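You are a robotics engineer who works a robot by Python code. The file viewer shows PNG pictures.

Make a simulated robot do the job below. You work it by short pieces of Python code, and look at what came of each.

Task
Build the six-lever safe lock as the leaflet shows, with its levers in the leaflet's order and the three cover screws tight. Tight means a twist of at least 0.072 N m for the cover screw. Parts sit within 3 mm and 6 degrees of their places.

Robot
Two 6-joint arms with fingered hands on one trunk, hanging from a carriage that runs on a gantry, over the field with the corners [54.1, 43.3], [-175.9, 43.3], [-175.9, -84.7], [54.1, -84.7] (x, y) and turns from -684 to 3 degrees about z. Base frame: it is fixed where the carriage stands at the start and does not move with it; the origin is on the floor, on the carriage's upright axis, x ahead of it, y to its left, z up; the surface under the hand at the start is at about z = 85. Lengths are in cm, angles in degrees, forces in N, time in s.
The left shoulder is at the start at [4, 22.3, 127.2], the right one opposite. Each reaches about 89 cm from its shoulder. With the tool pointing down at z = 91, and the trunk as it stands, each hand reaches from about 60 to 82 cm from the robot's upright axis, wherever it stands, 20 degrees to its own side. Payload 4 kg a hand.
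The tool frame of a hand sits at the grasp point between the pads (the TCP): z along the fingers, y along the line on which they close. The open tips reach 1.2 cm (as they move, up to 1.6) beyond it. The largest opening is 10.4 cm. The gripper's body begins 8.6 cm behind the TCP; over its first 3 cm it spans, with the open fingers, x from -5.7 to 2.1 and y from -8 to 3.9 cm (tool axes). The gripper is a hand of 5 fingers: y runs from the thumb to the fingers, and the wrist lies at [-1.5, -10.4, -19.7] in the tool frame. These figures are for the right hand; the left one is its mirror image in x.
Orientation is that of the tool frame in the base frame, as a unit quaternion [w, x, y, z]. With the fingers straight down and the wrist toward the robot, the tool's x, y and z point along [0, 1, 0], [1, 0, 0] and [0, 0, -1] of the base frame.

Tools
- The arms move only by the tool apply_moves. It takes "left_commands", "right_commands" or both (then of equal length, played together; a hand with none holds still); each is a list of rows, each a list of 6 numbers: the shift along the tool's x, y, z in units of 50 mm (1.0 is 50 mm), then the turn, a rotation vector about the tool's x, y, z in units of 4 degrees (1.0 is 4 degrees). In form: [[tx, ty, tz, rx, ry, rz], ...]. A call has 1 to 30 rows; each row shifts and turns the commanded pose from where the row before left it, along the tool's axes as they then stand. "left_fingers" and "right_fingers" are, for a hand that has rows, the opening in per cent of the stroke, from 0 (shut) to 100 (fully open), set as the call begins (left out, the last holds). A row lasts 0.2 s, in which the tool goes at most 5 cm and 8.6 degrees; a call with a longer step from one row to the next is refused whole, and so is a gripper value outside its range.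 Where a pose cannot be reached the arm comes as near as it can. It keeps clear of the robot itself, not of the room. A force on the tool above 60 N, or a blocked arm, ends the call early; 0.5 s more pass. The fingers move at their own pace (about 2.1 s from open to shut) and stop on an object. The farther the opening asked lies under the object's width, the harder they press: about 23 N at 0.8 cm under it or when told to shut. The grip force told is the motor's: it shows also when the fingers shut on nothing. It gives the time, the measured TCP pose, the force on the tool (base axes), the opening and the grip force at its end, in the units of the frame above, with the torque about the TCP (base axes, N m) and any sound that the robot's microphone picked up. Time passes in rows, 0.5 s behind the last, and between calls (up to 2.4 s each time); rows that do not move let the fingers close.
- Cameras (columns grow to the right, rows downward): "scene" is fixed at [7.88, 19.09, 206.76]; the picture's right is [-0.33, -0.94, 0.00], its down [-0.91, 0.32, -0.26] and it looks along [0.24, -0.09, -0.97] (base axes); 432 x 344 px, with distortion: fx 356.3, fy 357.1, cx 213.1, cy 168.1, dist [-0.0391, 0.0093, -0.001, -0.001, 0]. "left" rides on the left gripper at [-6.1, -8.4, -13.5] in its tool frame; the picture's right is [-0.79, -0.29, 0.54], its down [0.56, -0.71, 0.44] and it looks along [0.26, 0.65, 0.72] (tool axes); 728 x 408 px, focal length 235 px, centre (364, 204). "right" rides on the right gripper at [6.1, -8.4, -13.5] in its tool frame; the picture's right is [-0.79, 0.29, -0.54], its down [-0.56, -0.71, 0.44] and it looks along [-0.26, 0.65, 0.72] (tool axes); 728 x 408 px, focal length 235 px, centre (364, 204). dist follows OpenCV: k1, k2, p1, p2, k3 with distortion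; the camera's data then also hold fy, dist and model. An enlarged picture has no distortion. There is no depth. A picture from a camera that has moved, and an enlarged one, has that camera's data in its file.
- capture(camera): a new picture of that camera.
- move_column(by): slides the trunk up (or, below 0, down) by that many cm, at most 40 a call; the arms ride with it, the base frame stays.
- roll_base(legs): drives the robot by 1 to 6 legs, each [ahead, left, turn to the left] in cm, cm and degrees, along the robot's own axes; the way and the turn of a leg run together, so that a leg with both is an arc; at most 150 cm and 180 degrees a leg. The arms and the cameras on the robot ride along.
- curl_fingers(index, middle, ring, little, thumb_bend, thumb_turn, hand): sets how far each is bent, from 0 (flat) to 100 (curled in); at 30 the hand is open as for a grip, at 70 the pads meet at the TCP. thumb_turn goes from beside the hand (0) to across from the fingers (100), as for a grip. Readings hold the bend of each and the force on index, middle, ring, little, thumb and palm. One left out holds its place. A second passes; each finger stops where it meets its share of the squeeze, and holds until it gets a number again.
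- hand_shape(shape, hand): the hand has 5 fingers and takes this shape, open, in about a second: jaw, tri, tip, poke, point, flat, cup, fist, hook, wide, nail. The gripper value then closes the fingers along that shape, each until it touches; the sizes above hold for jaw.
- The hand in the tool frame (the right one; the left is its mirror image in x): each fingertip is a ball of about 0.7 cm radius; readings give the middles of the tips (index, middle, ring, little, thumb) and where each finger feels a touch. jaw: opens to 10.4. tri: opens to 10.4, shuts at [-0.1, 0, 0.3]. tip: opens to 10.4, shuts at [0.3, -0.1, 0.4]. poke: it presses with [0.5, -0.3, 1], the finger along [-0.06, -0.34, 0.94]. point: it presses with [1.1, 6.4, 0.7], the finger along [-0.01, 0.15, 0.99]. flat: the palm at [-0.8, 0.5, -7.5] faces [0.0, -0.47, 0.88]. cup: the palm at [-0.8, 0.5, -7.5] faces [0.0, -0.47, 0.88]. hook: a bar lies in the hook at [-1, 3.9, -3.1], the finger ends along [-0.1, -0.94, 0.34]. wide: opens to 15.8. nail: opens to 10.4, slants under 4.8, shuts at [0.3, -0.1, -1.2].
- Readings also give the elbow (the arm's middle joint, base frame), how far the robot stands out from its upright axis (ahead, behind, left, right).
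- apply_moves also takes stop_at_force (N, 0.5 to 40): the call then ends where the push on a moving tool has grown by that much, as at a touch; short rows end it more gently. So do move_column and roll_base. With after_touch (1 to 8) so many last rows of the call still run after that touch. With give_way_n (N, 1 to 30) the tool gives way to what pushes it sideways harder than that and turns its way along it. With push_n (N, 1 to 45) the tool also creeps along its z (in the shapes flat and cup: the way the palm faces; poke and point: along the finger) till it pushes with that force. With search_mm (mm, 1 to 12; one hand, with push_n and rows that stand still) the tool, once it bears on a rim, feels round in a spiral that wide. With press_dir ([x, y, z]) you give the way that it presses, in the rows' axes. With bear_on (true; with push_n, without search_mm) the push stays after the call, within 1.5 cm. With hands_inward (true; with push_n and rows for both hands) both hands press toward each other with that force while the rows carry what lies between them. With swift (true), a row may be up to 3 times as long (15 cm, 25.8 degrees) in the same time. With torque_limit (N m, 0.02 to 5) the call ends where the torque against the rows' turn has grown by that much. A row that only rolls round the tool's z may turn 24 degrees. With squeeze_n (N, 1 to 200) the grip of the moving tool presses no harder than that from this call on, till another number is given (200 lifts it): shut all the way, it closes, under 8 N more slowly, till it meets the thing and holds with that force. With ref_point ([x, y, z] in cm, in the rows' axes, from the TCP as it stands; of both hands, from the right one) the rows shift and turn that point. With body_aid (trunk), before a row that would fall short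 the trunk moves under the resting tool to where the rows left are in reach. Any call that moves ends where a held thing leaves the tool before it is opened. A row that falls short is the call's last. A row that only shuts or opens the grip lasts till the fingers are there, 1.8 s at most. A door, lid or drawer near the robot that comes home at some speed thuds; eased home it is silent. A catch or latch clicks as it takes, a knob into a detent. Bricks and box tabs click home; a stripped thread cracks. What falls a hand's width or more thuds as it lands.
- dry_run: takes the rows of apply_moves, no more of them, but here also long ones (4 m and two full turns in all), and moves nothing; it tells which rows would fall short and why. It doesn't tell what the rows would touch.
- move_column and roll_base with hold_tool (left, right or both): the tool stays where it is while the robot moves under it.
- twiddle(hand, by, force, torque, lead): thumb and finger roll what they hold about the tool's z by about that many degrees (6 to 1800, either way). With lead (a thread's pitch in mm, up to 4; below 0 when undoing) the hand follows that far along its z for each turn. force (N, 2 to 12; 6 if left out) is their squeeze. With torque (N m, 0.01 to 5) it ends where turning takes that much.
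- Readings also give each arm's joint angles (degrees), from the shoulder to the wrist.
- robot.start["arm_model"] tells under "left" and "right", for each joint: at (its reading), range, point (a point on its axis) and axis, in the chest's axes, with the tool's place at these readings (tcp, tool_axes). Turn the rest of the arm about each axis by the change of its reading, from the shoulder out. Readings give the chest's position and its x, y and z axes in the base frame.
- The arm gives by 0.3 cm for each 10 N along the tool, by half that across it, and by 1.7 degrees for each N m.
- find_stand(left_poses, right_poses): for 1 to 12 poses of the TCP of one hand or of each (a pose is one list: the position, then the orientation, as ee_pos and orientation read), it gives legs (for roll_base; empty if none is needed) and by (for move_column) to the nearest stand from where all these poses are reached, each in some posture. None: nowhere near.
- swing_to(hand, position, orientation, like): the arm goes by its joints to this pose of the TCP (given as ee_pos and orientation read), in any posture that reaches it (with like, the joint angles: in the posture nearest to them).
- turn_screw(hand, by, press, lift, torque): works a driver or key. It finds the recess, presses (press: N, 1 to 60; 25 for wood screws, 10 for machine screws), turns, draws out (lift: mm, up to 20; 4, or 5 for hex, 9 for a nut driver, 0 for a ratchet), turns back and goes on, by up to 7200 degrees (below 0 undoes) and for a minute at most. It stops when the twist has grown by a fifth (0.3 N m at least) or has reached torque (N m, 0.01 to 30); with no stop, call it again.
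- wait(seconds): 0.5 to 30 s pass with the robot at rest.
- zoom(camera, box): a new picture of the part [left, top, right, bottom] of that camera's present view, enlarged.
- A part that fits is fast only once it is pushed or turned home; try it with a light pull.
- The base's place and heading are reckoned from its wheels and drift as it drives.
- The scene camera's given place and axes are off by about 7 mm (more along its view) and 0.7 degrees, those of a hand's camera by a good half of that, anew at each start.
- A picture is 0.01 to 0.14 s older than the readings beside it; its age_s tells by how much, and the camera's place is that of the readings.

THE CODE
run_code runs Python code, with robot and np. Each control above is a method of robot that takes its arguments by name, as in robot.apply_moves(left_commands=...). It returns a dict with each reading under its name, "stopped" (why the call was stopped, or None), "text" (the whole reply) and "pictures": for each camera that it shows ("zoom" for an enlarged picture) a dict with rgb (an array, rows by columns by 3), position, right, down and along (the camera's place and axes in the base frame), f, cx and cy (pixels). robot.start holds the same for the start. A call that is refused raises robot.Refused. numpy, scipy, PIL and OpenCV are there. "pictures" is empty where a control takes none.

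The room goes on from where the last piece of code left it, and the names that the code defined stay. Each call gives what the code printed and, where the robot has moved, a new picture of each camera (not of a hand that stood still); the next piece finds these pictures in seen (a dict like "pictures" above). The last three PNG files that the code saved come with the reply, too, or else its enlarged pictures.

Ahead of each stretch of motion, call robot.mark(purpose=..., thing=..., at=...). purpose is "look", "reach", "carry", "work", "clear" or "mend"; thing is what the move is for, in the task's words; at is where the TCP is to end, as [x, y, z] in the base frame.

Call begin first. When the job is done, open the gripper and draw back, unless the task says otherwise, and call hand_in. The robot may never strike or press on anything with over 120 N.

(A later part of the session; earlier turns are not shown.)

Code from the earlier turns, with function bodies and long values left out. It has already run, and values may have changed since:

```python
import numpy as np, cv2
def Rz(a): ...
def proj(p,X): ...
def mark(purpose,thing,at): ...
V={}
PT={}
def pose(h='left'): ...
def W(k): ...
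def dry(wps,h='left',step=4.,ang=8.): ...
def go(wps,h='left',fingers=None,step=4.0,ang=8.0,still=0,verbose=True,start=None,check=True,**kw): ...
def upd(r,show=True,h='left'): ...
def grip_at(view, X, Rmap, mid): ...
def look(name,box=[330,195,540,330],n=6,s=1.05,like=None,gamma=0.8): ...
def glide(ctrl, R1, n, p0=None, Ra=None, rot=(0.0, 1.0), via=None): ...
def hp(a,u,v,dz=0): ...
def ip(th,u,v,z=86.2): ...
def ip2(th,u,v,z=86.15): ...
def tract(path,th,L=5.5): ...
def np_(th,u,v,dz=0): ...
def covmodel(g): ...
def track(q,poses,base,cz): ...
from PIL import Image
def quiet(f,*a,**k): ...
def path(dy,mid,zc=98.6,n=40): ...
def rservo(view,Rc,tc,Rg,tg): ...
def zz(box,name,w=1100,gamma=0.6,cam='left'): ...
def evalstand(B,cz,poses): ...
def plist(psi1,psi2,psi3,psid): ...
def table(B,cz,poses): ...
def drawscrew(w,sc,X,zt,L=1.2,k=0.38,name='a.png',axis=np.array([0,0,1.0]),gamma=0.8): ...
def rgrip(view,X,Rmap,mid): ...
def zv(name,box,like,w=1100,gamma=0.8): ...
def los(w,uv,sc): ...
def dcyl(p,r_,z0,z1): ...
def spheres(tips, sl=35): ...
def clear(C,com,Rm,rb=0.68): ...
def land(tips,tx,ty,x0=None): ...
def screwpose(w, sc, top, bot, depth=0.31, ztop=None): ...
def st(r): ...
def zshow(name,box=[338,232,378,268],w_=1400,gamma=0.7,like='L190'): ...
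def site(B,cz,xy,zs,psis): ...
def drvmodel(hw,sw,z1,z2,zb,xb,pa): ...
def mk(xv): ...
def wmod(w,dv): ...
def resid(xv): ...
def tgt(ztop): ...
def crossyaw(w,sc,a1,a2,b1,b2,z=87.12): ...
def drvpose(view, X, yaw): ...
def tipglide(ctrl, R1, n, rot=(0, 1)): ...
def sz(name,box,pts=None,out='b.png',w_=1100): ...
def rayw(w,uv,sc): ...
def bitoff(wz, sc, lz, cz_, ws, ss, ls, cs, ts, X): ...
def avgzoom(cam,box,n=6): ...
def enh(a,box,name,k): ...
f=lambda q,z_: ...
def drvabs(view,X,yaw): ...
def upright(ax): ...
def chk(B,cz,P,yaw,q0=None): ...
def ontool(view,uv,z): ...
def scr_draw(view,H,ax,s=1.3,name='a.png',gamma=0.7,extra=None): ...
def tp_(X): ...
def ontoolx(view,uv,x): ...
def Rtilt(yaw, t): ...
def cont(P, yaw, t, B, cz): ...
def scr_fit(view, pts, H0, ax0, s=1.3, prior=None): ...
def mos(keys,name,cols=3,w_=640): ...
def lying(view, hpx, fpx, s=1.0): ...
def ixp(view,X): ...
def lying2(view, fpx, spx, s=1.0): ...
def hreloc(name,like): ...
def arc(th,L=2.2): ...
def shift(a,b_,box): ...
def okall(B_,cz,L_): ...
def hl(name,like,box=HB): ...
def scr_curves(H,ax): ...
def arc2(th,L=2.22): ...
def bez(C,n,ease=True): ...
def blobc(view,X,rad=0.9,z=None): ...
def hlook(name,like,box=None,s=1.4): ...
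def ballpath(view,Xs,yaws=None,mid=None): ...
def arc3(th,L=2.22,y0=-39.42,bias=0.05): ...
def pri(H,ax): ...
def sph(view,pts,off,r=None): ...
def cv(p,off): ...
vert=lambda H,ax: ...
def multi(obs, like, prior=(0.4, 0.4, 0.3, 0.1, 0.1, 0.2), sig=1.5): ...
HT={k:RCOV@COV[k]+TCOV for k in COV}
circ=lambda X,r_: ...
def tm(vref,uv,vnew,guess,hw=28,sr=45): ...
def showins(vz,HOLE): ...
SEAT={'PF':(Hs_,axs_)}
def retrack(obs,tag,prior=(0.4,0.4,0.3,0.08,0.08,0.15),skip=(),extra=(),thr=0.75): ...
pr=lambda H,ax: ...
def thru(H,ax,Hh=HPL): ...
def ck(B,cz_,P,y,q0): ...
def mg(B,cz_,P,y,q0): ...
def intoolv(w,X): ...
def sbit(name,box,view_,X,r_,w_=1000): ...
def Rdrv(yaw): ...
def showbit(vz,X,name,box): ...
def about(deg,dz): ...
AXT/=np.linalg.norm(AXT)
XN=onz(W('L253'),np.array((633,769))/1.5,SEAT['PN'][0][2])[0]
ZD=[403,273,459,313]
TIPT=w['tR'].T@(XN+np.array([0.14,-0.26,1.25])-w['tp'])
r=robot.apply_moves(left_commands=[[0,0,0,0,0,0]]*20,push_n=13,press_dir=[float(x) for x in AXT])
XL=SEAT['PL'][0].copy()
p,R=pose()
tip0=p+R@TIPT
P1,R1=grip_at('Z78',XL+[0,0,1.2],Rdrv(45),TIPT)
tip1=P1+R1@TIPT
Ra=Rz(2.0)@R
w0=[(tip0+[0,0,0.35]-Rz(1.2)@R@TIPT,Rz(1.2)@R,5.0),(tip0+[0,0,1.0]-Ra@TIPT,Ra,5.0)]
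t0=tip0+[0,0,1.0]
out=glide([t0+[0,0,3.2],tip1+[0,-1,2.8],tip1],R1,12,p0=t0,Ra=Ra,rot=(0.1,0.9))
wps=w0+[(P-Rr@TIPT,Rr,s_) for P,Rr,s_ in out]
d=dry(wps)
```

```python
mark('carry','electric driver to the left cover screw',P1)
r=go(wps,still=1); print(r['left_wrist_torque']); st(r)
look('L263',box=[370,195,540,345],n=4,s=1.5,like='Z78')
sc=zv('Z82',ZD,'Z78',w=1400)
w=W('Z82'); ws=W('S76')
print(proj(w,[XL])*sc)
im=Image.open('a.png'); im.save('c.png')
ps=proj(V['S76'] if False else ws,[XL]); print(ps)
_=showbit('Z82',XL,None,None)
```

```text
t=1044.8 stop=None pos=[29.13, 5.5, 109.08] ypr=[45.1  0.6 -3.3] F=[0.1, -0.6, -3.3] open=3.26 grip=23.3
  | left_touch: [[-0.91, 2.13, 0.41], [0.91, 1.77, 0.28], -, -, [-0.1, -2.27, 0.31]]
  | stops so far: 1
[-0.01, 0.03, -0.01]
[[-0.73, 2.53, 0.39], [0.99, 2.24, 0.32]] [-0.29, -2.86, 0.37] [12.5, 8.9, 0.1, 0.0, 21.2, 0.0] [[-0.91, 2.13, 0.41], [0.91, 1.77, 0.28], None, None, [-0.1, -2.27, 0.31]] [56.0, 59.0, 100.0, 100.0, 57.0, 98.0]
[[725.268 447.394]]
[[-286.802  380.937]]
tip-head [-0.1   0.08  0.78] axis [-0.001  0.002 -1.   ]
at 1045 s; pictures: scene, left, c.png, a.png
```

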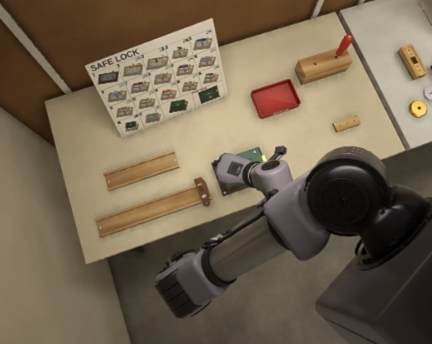

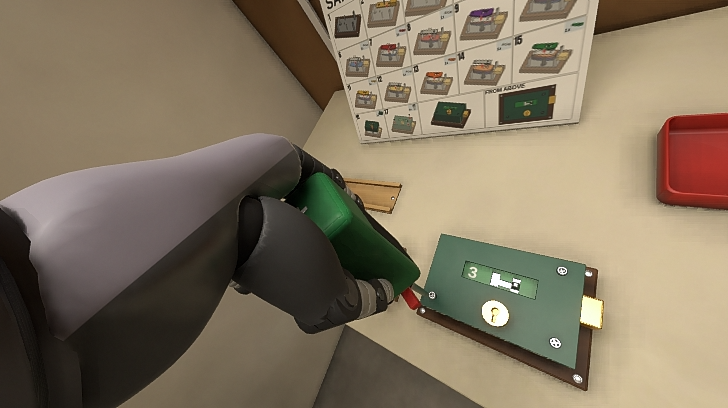

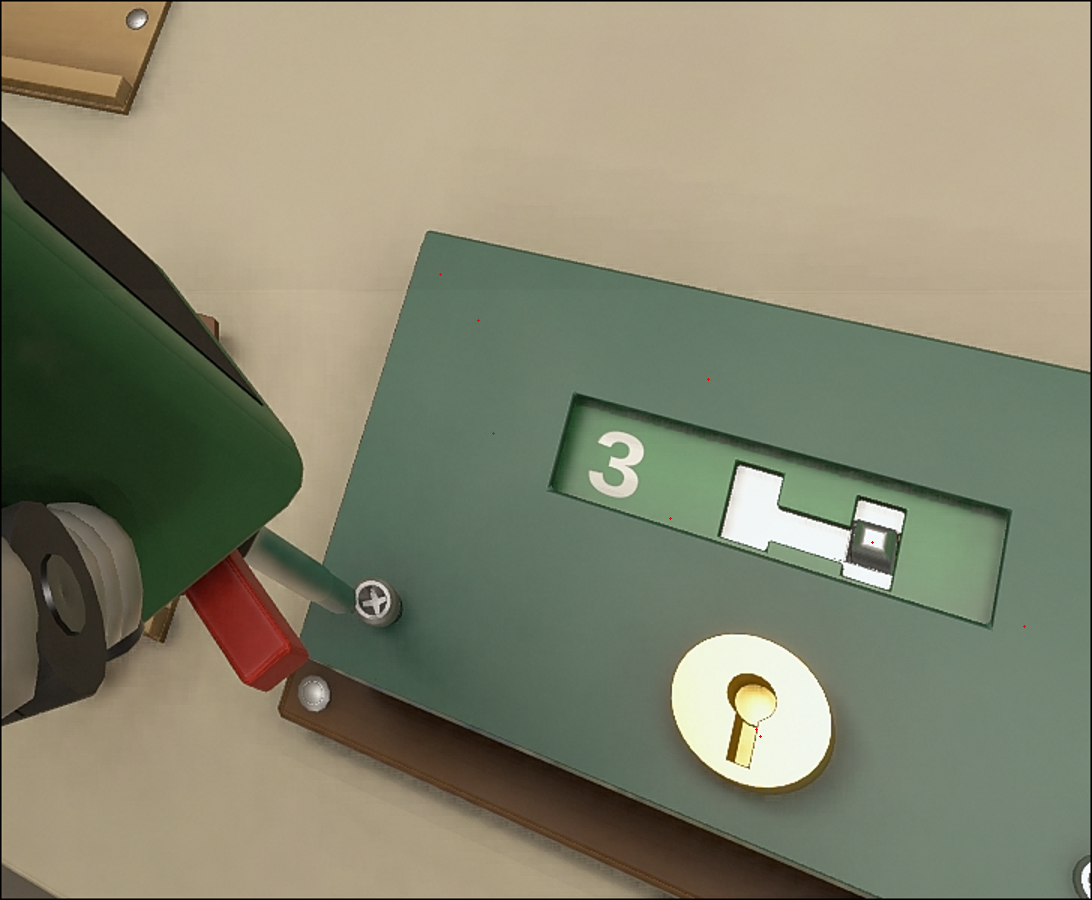

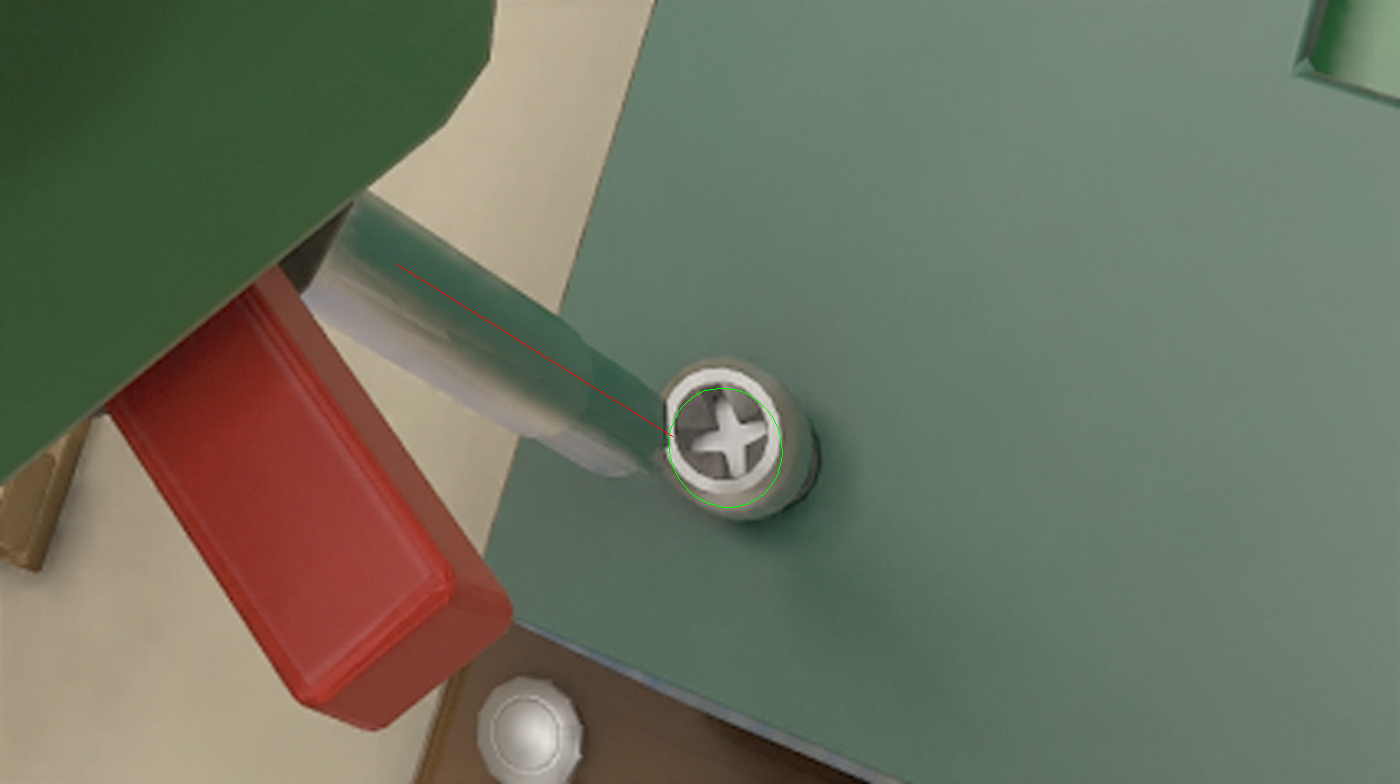

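```python
look('L264',box=[520,240,620,400],n=4,s=1.5,like='Z78'); Image.open('a.png').save('c.png')
z=robot.zoom(camera='scene',box=[212,140,280,200])['pictures']['zoom']; Image.fromarray(z['rgb']).resize((1200,int(1200*z['rgb'].shape[0]/z['rgb'].shape[1])),Image.LANCZOS).save('b.png')
z1=robot.zoom(camera='left',box=[540,332,572,354])['pictures']['zoom']; z2=robot.zoom(camera='left',box=[546,260,578,282])['pictures']['zoom']
Image.fromarray(np.vstack([z1['rgb'],z2['rgb']])).save('a.png')
print(HT.keys())
```

```text
dict_keys(['PN', 'PF', 'PL', 'kNR', 'kNL', 'kFL', 'kFR', 'bNR', 'bNL', 'bFL', 'bFR', 'wiNR', 'wiFR', 'wiNL', 'wiFL', 'boss', 'nN', 'nF'])
at 1045 s; pictures: c.png, b.png, a.png
```

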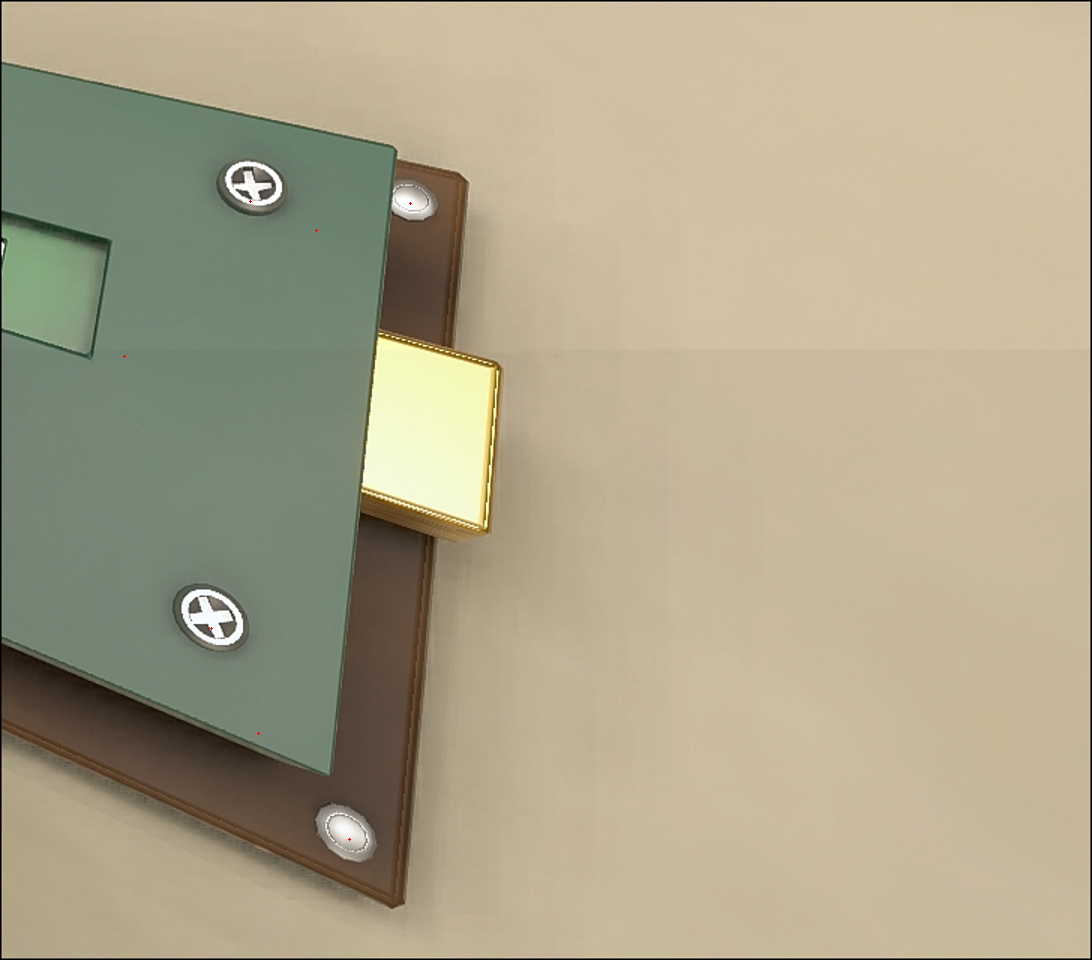

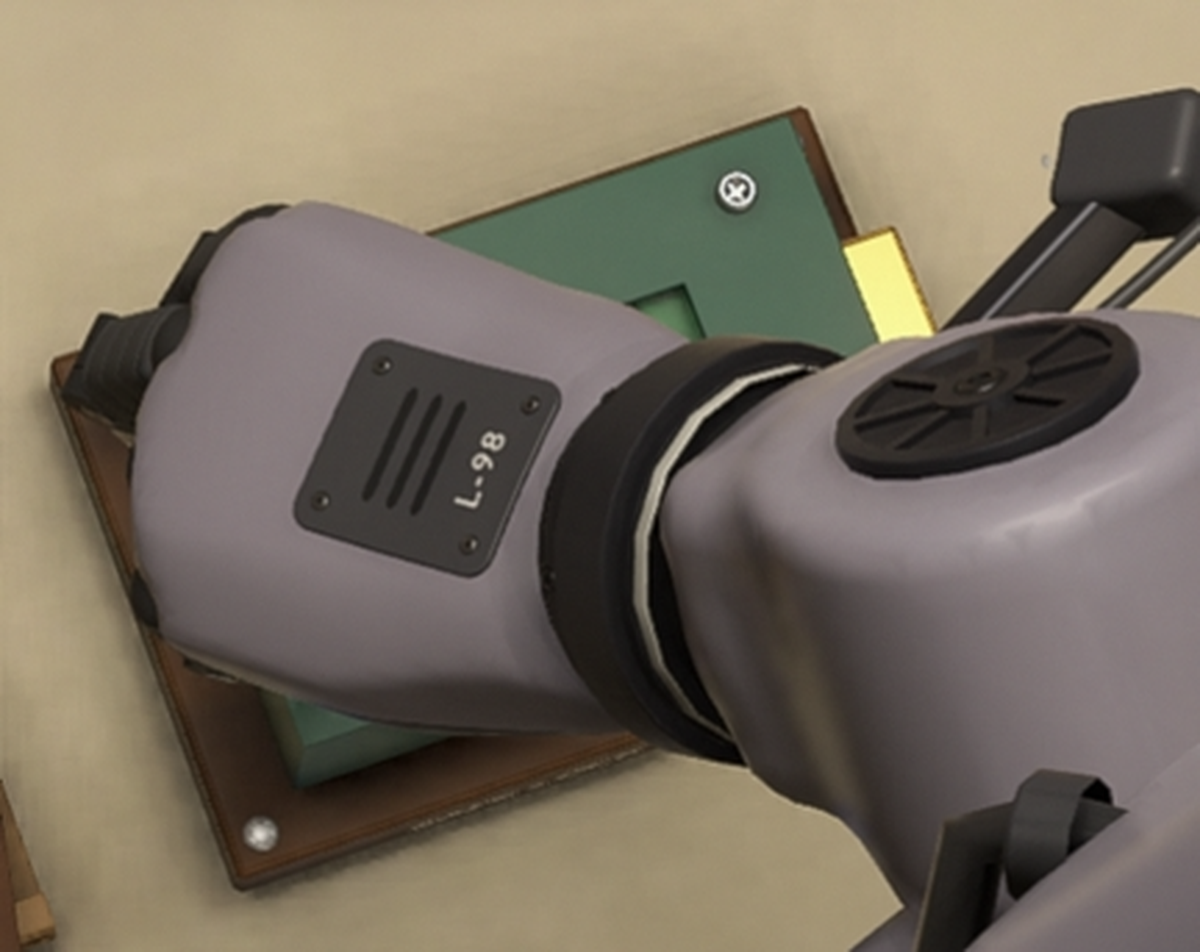

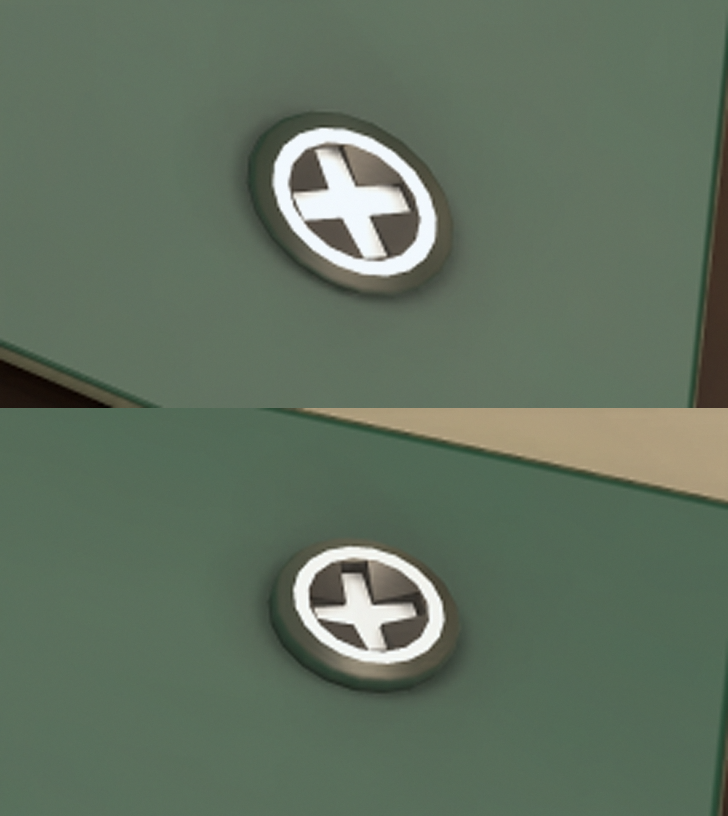

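```python
print(V['L263']['rgb'].shape,V['L264']['rgb'].shape)
obs=[('L263',HT['kFL'],np.array((428,232))/1.5),('L263',PT['wNL'],np.array((314,693))/1.5),('L263',HT['wiFL'],np.array((573,394))/1.5),('L263',HT['wiNL'],np.array((549,490))/1.5),
('L264',HT['kFR'],np.array((396,147))/1.5),('L264',HT['kNR'],np.array((331,772))/1.5),('L264',PT['wFR'],np.array((412,200))/1.5),('L264',PT['wNR'],np.array((346,832))/1.5),('Z82',XL,np.array((722,430))/sc)]
multi(obs,'Z78',prior=(0.4,0.4,0.3,0.2,0.2,0.4),sig=1.5)
w=W('Z82'); print('tip-head',(w['tp']+w['tR']@TIPT-XL).round(3),'axis',(w['tR']@AXT).round(3))
for z_ in (14.85,15.06): 
    print(z_,ontool('Z79',np.array((665,447))/sc,z_),ontool('Z82',np.array((650,442))/sc,z_))
print(proj(w,[w['tp']+w['tR']@TIPT])*sc)
for k,uv in (('PF',(253,184)),('PN',(211,616))):
    o,d=rayw(W('L264'),np.array(uv,float),1.5); print(k,[np.round(o+d*(z-o[2])/d[2],2) for z in (92.55,93.1)],HT[k])
```

```text
(600, 728, 3) (640, 728, 3)
multi [ 0.141 -0.083  0.065 -0.046  0.069 -0.079] res [ 0.1 -1.2  0.1  2.   0.7 -1.  -0.4 -0.5 -0.6  0.3 -0.9  0.8 -0.9 -0.6  0.8  0.6  1.4 -0.7]
tip-head [-0.217  0.05   0.805] axis [-0.002  0.002 -1.   ]
14.85 [ 0.616 -0.182 14.85 ] [ 0.685 -0.12  14.85 ]
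15.06 [ 0.667 -0.124 15.06 ] [ 0.736 -0.061 15.06 ]
[[672.248 436.166]]
PF [array([36.2 , -6.22, 92.55]), array([36.05, -6.18, 93.1 ])] [36.24  -6.282 92.177]
PN [array([29.43, -6.37, 92.55]), array([29.39, -6.33, 93.1 ])] [29.467 -6.401 92.191]
at 1045 s; pictures: none, as the robot has not moved
```

```python
TIPT=TIPT+np.array([0.05,0.035,-0.06])
w=W('Z82')
P,R=grip_at('Z82',XL+[0,0,0.45],w['tR'],TIPT)
print(P-pose()[0])
mark('carry','electric driver onto the left cover screw',P)
r=go(glide([P+[0,0,0.2],P],R,3),still=1)
sc=zv('Z83',ZD,'Z82',w=1400)
_=showbit('Z83',XL,None,None)
```

```text
[ 0.23  -0.113 -0.412]
t=1045.7 stop=None pos=[29.21, 5.36, 108.8] ypr=[45.1  0.6 -3.3] F=[-0.7, -0.2, -3.8] open=3.26 grip=22.6
  | left_touch: [[-0.89, 2.12, 0.35], [0.93, 1.8, 0.3], -, -, [-0.21, -2.31, 0.34]]
  | stops so far: 1
tip-head [0.02 0.04 0.54] axis [-0.003  0.001 -1.   ]
at 1046 s; pictures: scene, left, a.png
```

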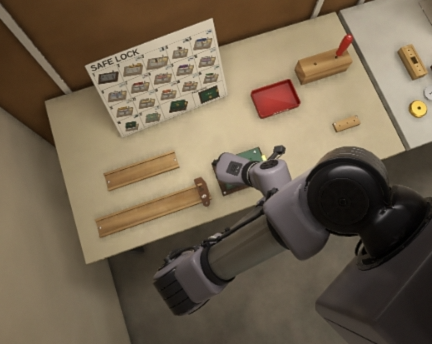

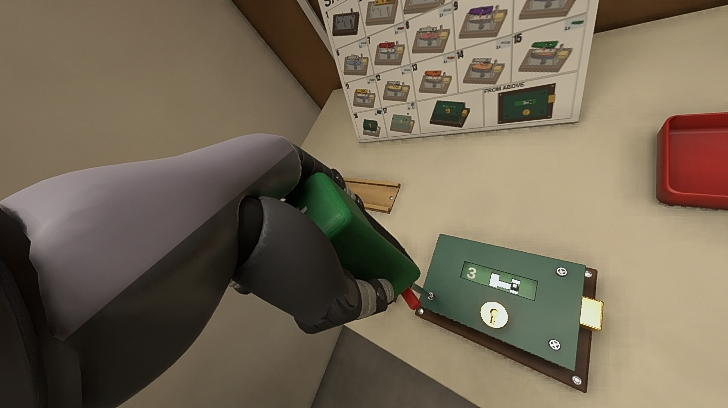

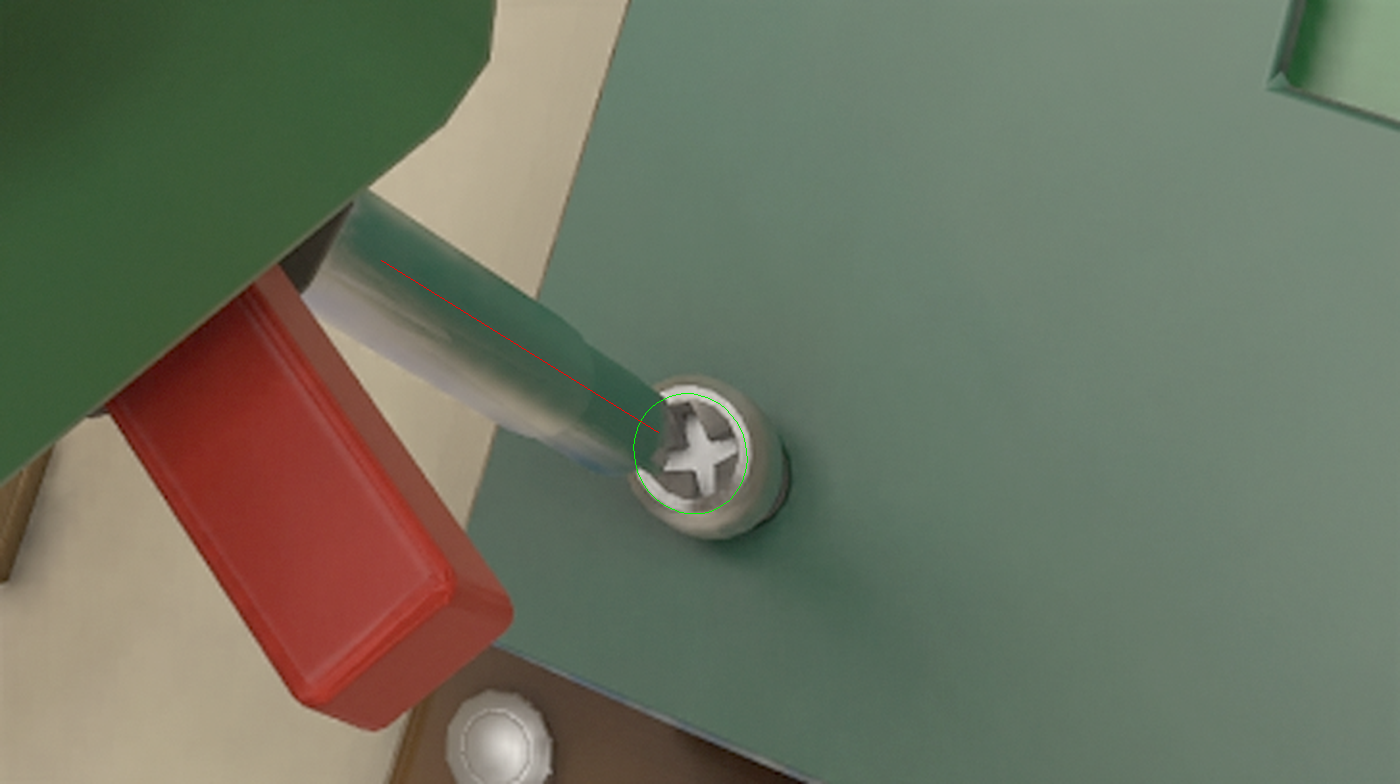

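```python
dv=ontool('Z83',np.array((691,449))/sc,15.5)-ontool('Z83',np.array((673,456))/sc,15.5); print(dv)
p,R=pose()
mark('work','left cover screw, driven tight',p+[0,0,-1.3])
r=robot.apply_moves(left_commands=[[dv[0]/5,dv[1]/5,0,0,0,0]])if False else None
rows=[[float(dv[0]/5),float(dv[1]/5),0,0,0,0]]+[[0,0,0,0,0,0]]*27
r=robot.apply_moves(left_commands=rows,push_n=12,press_dir=[float(x) for x in AXT])
upd(r); print(r['left_wrist_torque'],r['left_ft_force']); print([l for l in r['text'].split('\n') if 'sound' in l or 'heard' in l]); st(r)
sc=zv('Z84',ZD,'Z82',w=1400); _=showbit('Z84',XL,None,None)
```

```text
[-0.118 -0.012  0.   ]
t=1051.8 stop=None pos=[29.35, 5.17, 107.42] ypr=[45.4  0.5 -3.6] F=[0.01, -0.09, 7.17] open=3.32 grip=23.2
  | left_touch: [[-0.95, 2.08, 0.36], [0.9, 1.79, 0.3], -, -, [-0.39, -2.29, 0.27]]
  | stops so far: 1
[0.07, 0.01, 0.0] [0.2, -0.6, 2.2]
[]
[[-0.73, 2.53, 0.39], [1.02, 2.08, 0.27]] [-0.54, -2.78, 0.28] [13.1, 9.7, 0.0, 0.0, 23.1, 0.1] [[-0.95, 2.08, 0.36], [0.9, 1.79, 0.3], None, None, [-0.39, -2.29, 0.27]] [56.0, 60.0, 100.0, 100.0, 57.0, 97.0]
tip-head [ 0.21 -0.23 -0.79] axis [-0.001  0.001 -1.   ]
at 1052 s; pictures: scene, left, a.png
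```

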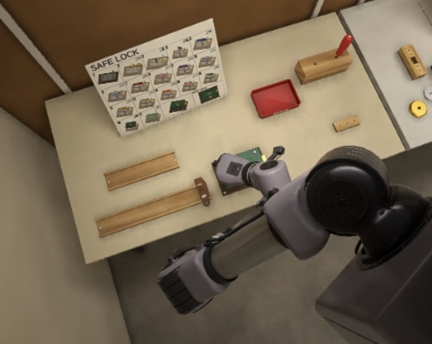

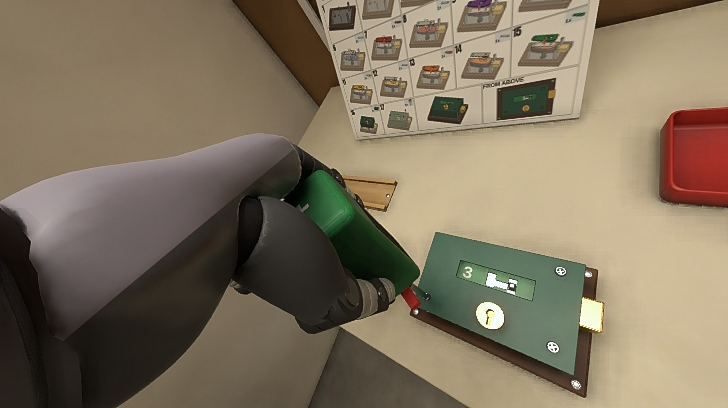

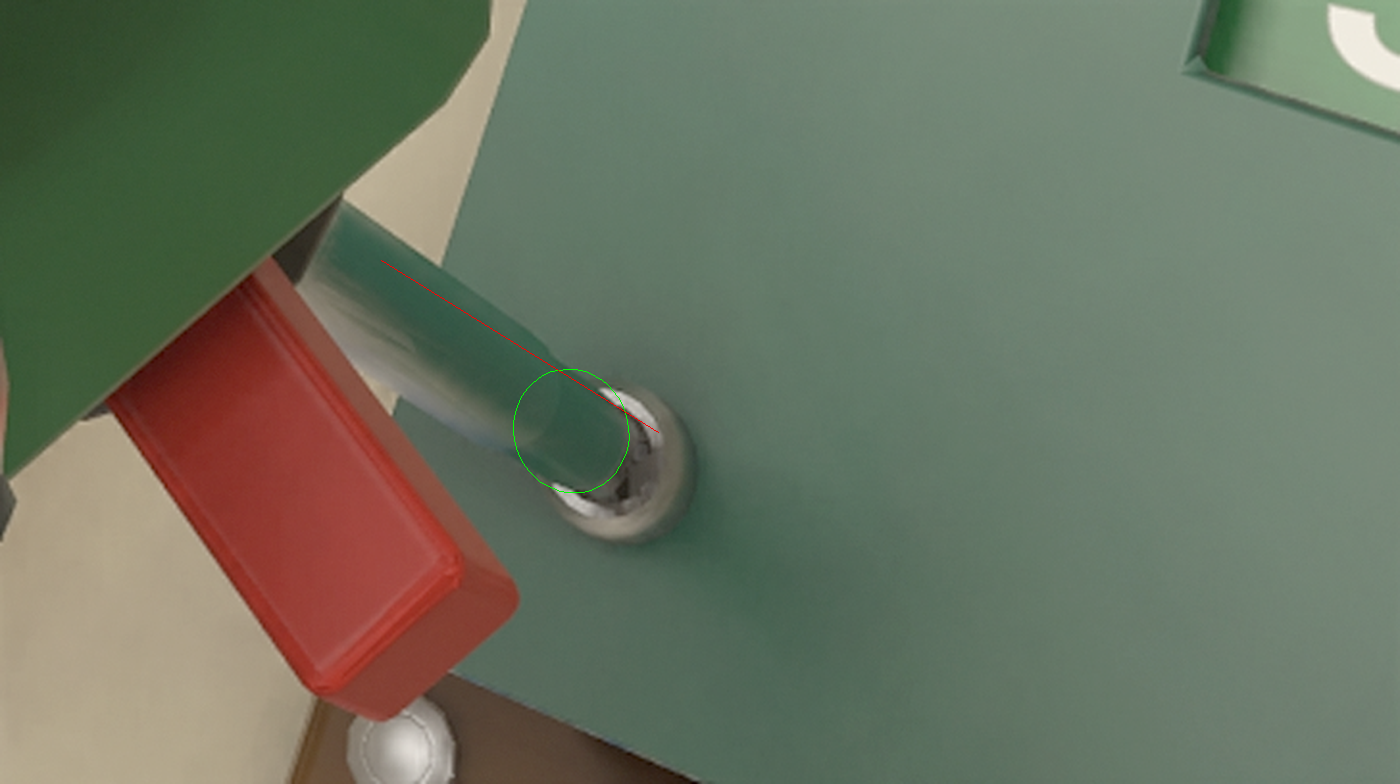

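```python
r=robot.apply_moves(left_commands=[[0,0,0,0,0,0]]*16,push_n=13,press_dir=[float(x) for x in AXT])
upd(r); print(r['left_wrist_torque'],r['left_ft_force']); print([l for l in r['text'].split('\n') if 'sound' in l or 'heard' in l]); st(r)
sc=zv('Z85',ZD,'Z82',w=1400); _=showbit('Z85',XL,None,None)
```

```text
t=1057.4 stop=None pos=[29.47, 5.21, 107.29] ypr=[45.3  0.4 -3.5] F=[-0.09, 0.24, 9.57] open=3.36 grip=23.0
  | left_touch: [[-0.95, 2.16, 0.35], [0.87, 1.72, 0.27], -, -, [-0.52, -2.38, 0.35]]
  | stops so far: 1
[-0.04, 0.01, 0.18] [-0.6, 0.1, 8.6]
[]
[[-0.82, 2.58, 0.38], [1.02, 2.08, 0.27]] [-0.64, -2.74, 0.29] [14.2, 10.9, 0.1, 0.0, 25.7, 0.0] [[-0.95, 2.16, 0.35], [0.87, 1.72, 0.27], None, None, [-0.52, -2.38, 0.35]] [55.0, 60.0, 100.0, 100.0, 57.0, 96.0]
tip-head [ 0.11 -0.15 -0.77] axis [-0.001 -0.001 -1.   ]
at 1058 s; pictures: scene, a.png
```

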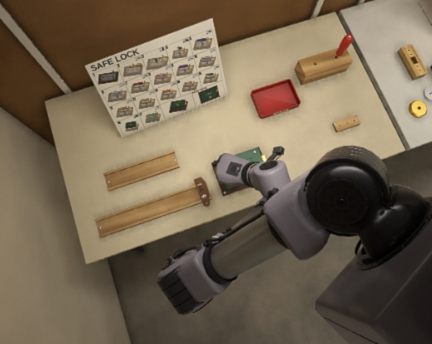

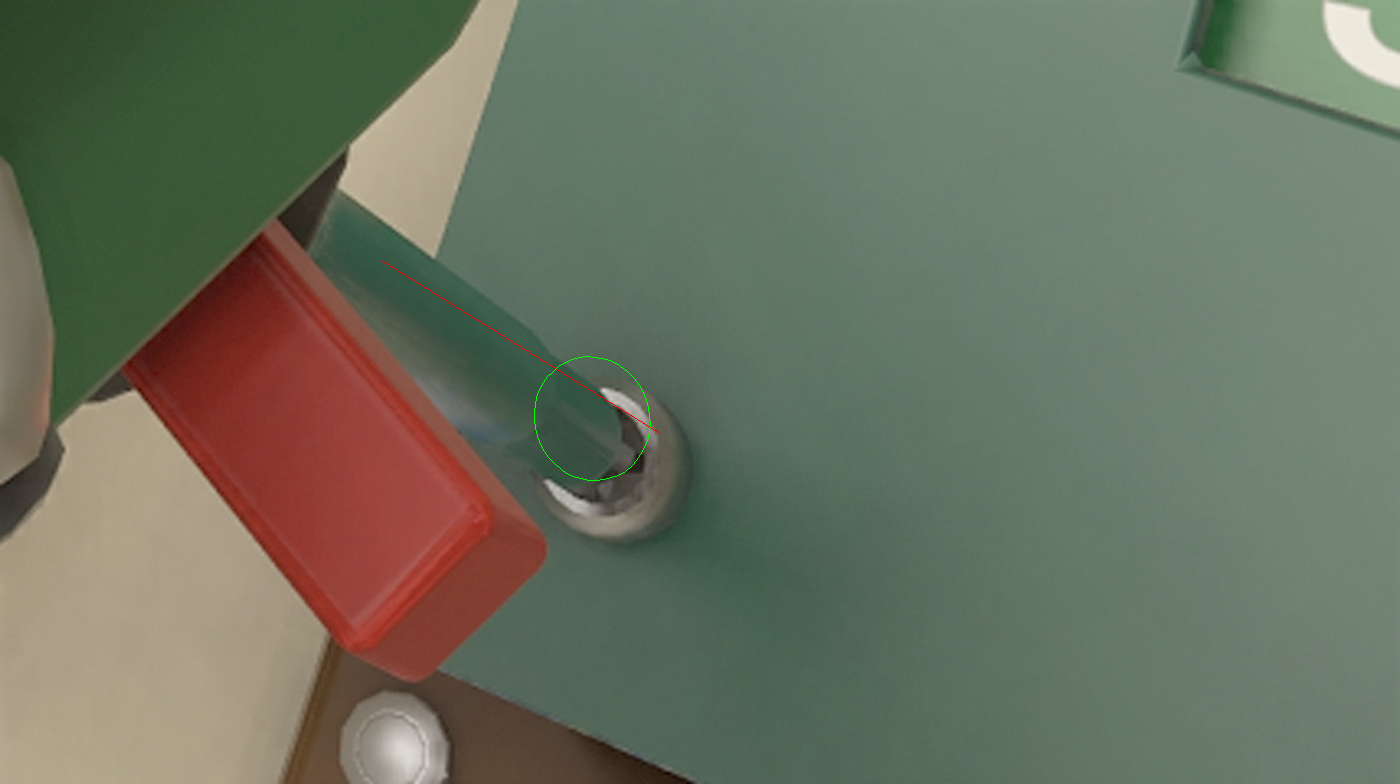

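```python
p,R=pose()
TIPN=ontool('Z85',np.array((612,458))/sc,15.0); print('tip now',TIPN,TIPT)
H=PT['rkhG']
P1,R1=grip_at('Z73',H+[0,0,1.8],Rdrv(-12),TIPT)
tip1=P1+R1@TIPT; tip0=p+R@TIPT
Ra=Rz(2.0)@R
w0=[(tip0+[0,0,0.6]-Rz(1.2)@R@TIPT,Rz(1.2)@R,5.0),(tip0+[0,0,1.6]-Ra@TIPT,Ra,5.0)]
t0=tip0+[0,0,1.6]
out=glide([t0+[0,0,7],tip1+[-3,4,7],tip1],R1,24,p0=t0,Ra=Ra,rot=(0.1,0.9))
T=np.array([o[0] for o in out]); print(np.round(T,1)); print(np.linalg.norm(np.diff(T,axis=0),axis=1).max())
wps=w0+[(P-Rr@TIPT,Rr,s_) for P,Rr,s_ in out]
d=dry(wps); print(d['text'])
print({k:np.round(v,1) for k,v in PT.items() if k.startswith('rk')})
```

```text
tip now [ 0.973 -0.058 15.   ] [ 0.65  -0.054 15.003]
[[ 29.5   4.9  94.2]
 [ 29.6   4.8  94.6]
 [ 29.8   4.5  95.2]
 [ 30.3   3.9  95.8]
 [ 30.9   2.9  96.4]
 [ 31.9   1.5  97. ]
 [ 33.2  -0.4  97.6]
 [ 34.8  -2.7  98.2]
 [ 36.7  -5.5  98.6]
 [ 38.9  -8.7  99. ]
 [ 41.2 -12.1  99.2]
 [ 43.7 -15.7  99.3]
 [ 46.2 -19.3  99.3]
 [ 48.6 -22.8  99.1]
 [ 50.9 -26.2  98.8]
 [ 53.  -29.2  98.4]
 [ 54.9 -31.9  97.9]
 [ 56.4 -34.1  97.3]
 [ 57.7 -35.8  96.7]
 [ 58.6 -37.2  96. ]
 [ 59.3 -38.1  95.5]
 [ 59.7 -38.7  94.9]
 [ 60.  -39.1  94.5]
 [ 60.1 -39.3  94.2]]
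4.40711271076153
every row is in reach
left fingertips at the last pose, as now bent (base frame): [[62.5, -40.7, 108.3], [62.4, -38.8, 108.3], [60.4, -36.2, 115.1], [60.5, -34.6, 115.4], [57.3, -39.4, 108.5]]
{'rktNL': array([ 56.4, -34.2,  92.4]), 'rktFL': array([ 63.4, -34.2,  92.4]), 'rktNR': array([ 56.3, -53.1,  92.4]), 'rktFR': array([ 63.2, -53.1,  92.4]), 'rkbNL': array([ 56.4, -34.2,  85.4]), 'rkbNR': array([ 56.3, -53.1,  85.4]), 'rkbFL': array([ 63.4, -34.2,  85.4]), 'rkhG': array([ 59.8, -39.4,  92.4]), 'rkhR': array([ 59.8, -47.9,  92.4]), 'rkscr': array([ 51.6, -35.7,  87.1]), 'rkred': array([ 59.7, -48.1, 105. ])}
at 1060 s; pictures: scene
```

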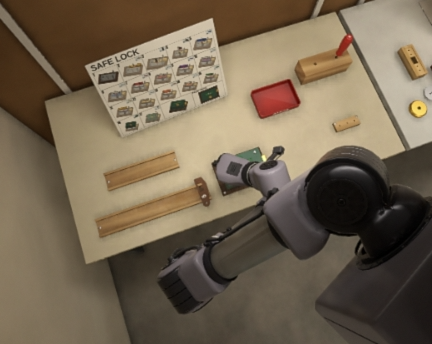

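```python
mark('carry','electric driver back to its rack',P1)
r=go(wps,still=1); print(r['left_wrist_torque']); st(r)
look('L265',box=[340,195,540,345],n=4,s=1.5,like='Z73'); Image.open('a.png').save('c.png')
sc=zv('Z86',ZD,'Z73',w=1400)
sc_=showbit('Z86',H,'S77',[308,51,328,68])
```

```text
t=1065.2 stop=None pos=[60.23, -39.24, 108.74] ypr=[-11.9   0.8  -3.3] F=[-0.4, -0.3, -3.5] open=3.21 grip=22.7
  | left_touch: [[-0.89, 2.19, 0.37], [0.81, 1.73, 0.35], -, -, [-0.69, -2.2, 0.36]]
  | stops so far: 1
[0.04, -0.03, -0.02]
[[-0.82, 2.58, 0.38], [1.02, 2.08, 0.27]] [-0.88, -2.72, 0.28] [12.9, 9.6, 0.1, 0.1, 22.6, 0.0] [[-0.89, 2.19, 0.37], [0.81, 1.73, 0.35], None, None, [-0.69, -2.2, 0.36]] [55.0, 60.0, 100.0, 100.0, 57.0, 94.0]
tip-head [-0.26 -0.02  1.34] axis [-0.004  0.001 -1.   ]
at 1065 s; pictures: scene, left, c.png, a.png, b.png
```

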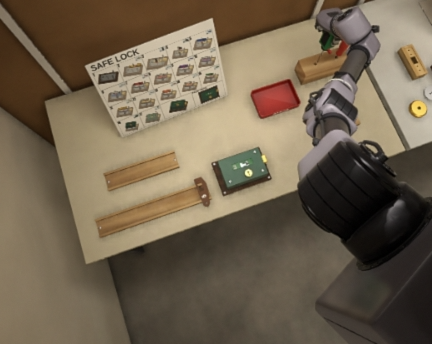

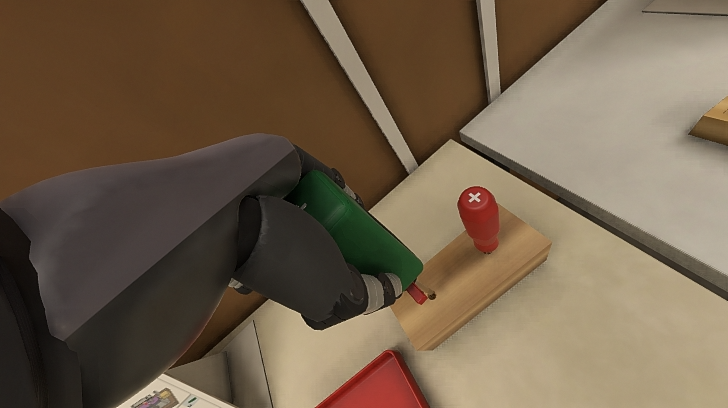

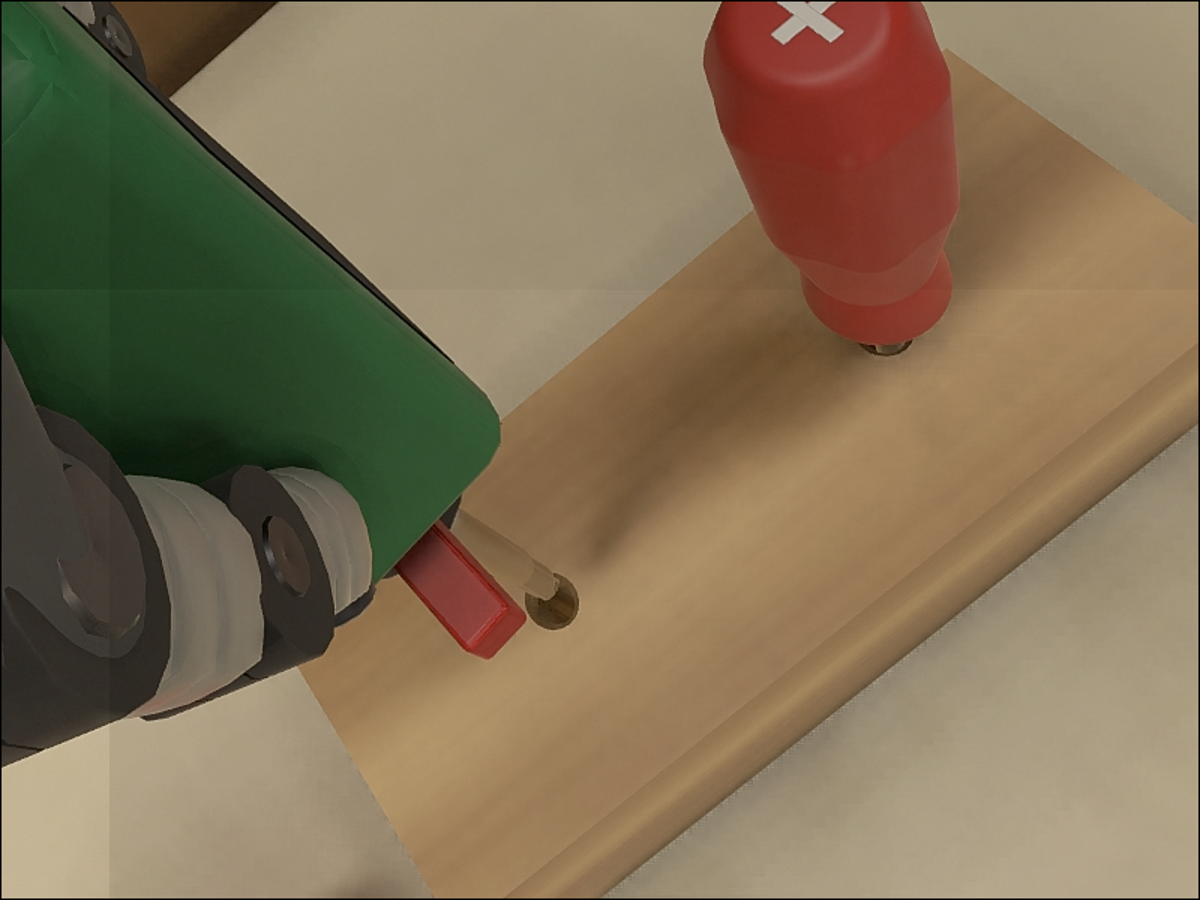

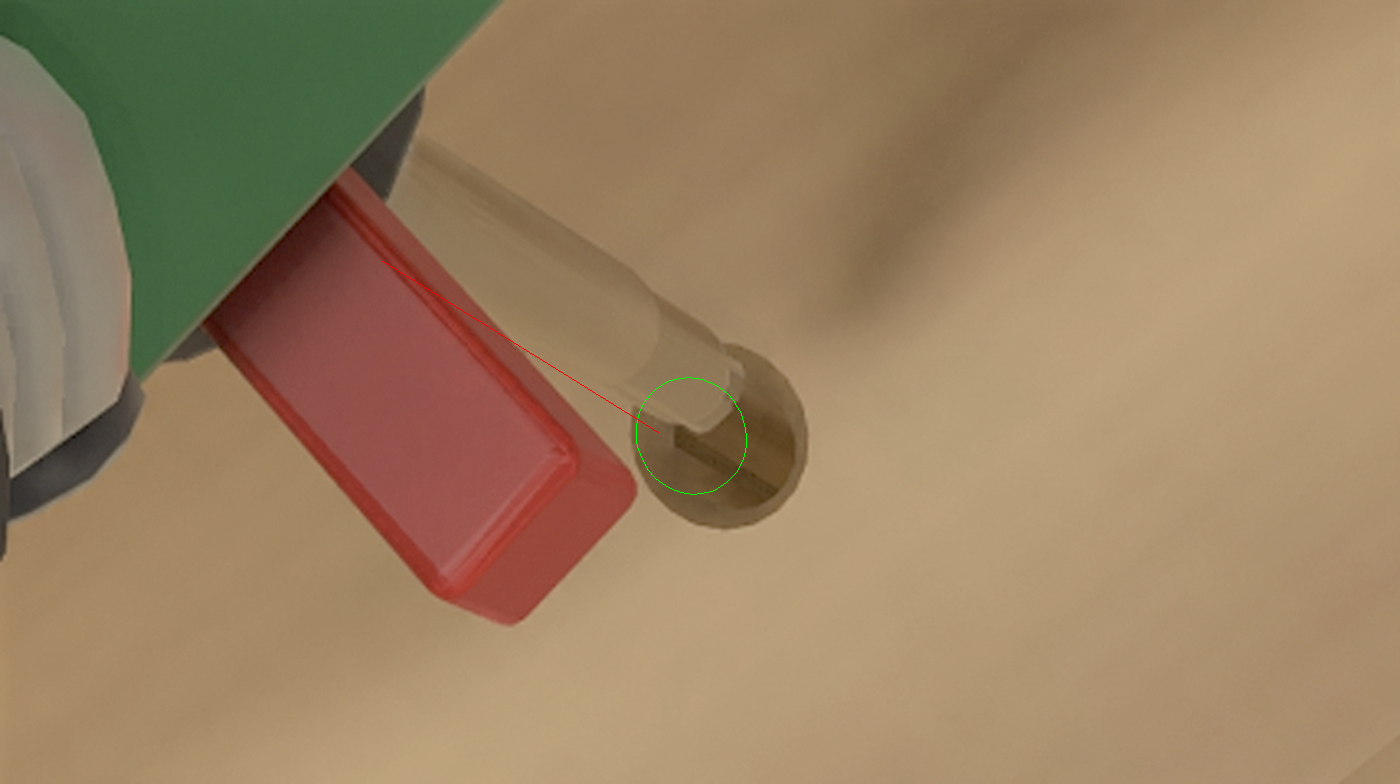

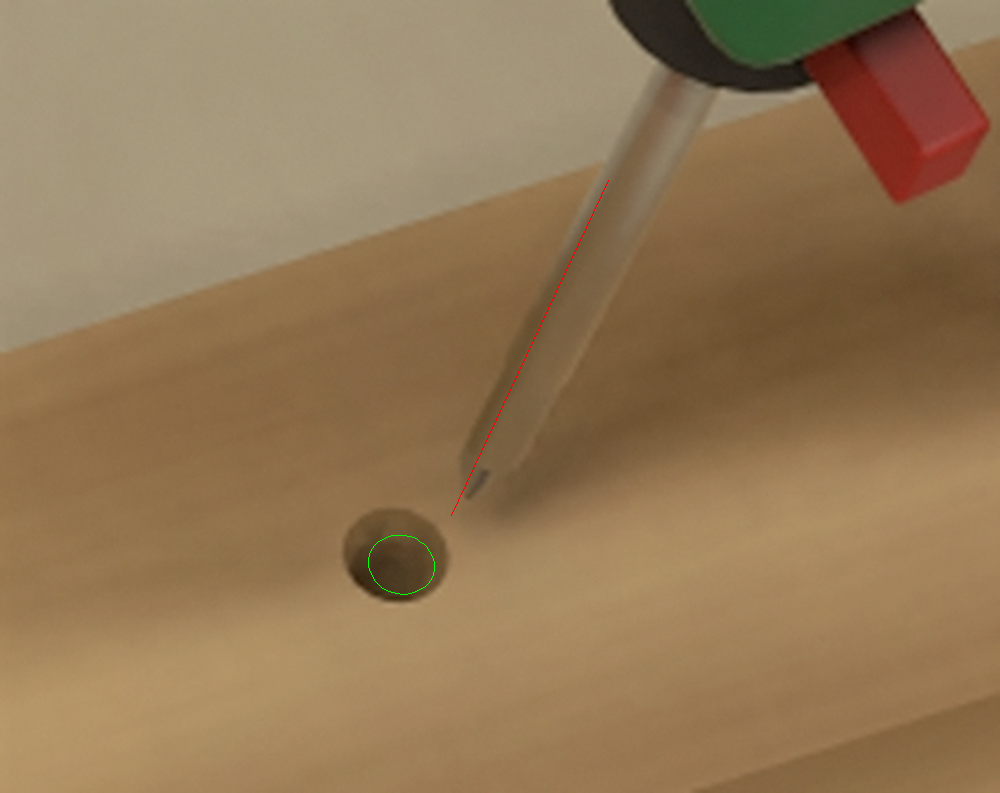

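```python
ax,o0,o1=bitoff(W('Z86'),sc,[(395,178),(607,322)],(719,436),W('S77'),sc_,[(688,78),(490,462)],(397,554),(474,497),H)
ws=W('S77')
def szoom(box):
    z=robot.zoom(camera='scene',box=box)['pictures']['zoom']; return z
full=seen['scene']
ims=[]
cen={'PL':(227,182),'PN':(263,169),'PF':(254,153)}
z=szoom([212,140,280,200]); Image.fromarray(z['rgb']).resize((1200,int(1200*z['rgb'].shape[0]/z['rgb'].shape[1])),Image.LANCZOS).save('b.png')
print([k for k in V if k.startswith('S')][-14:])
```

```text
axis [-0.018  0.003 -1.   ] at mark [-0.283 -0.302  0.   ] tip [-0.277 -0.313  1.345] [-0.259 -0.306  1.345] shift px [-28.  -0.] [ 4. 11.]
['S64', 'S65', 'S66', 'S67', 'S68', 'S69', 'S70', 'S71', 'S72', 'S73', 'S74', 'S75', 'S76', 'S77']
at 1065 s; pictures: b.png
```

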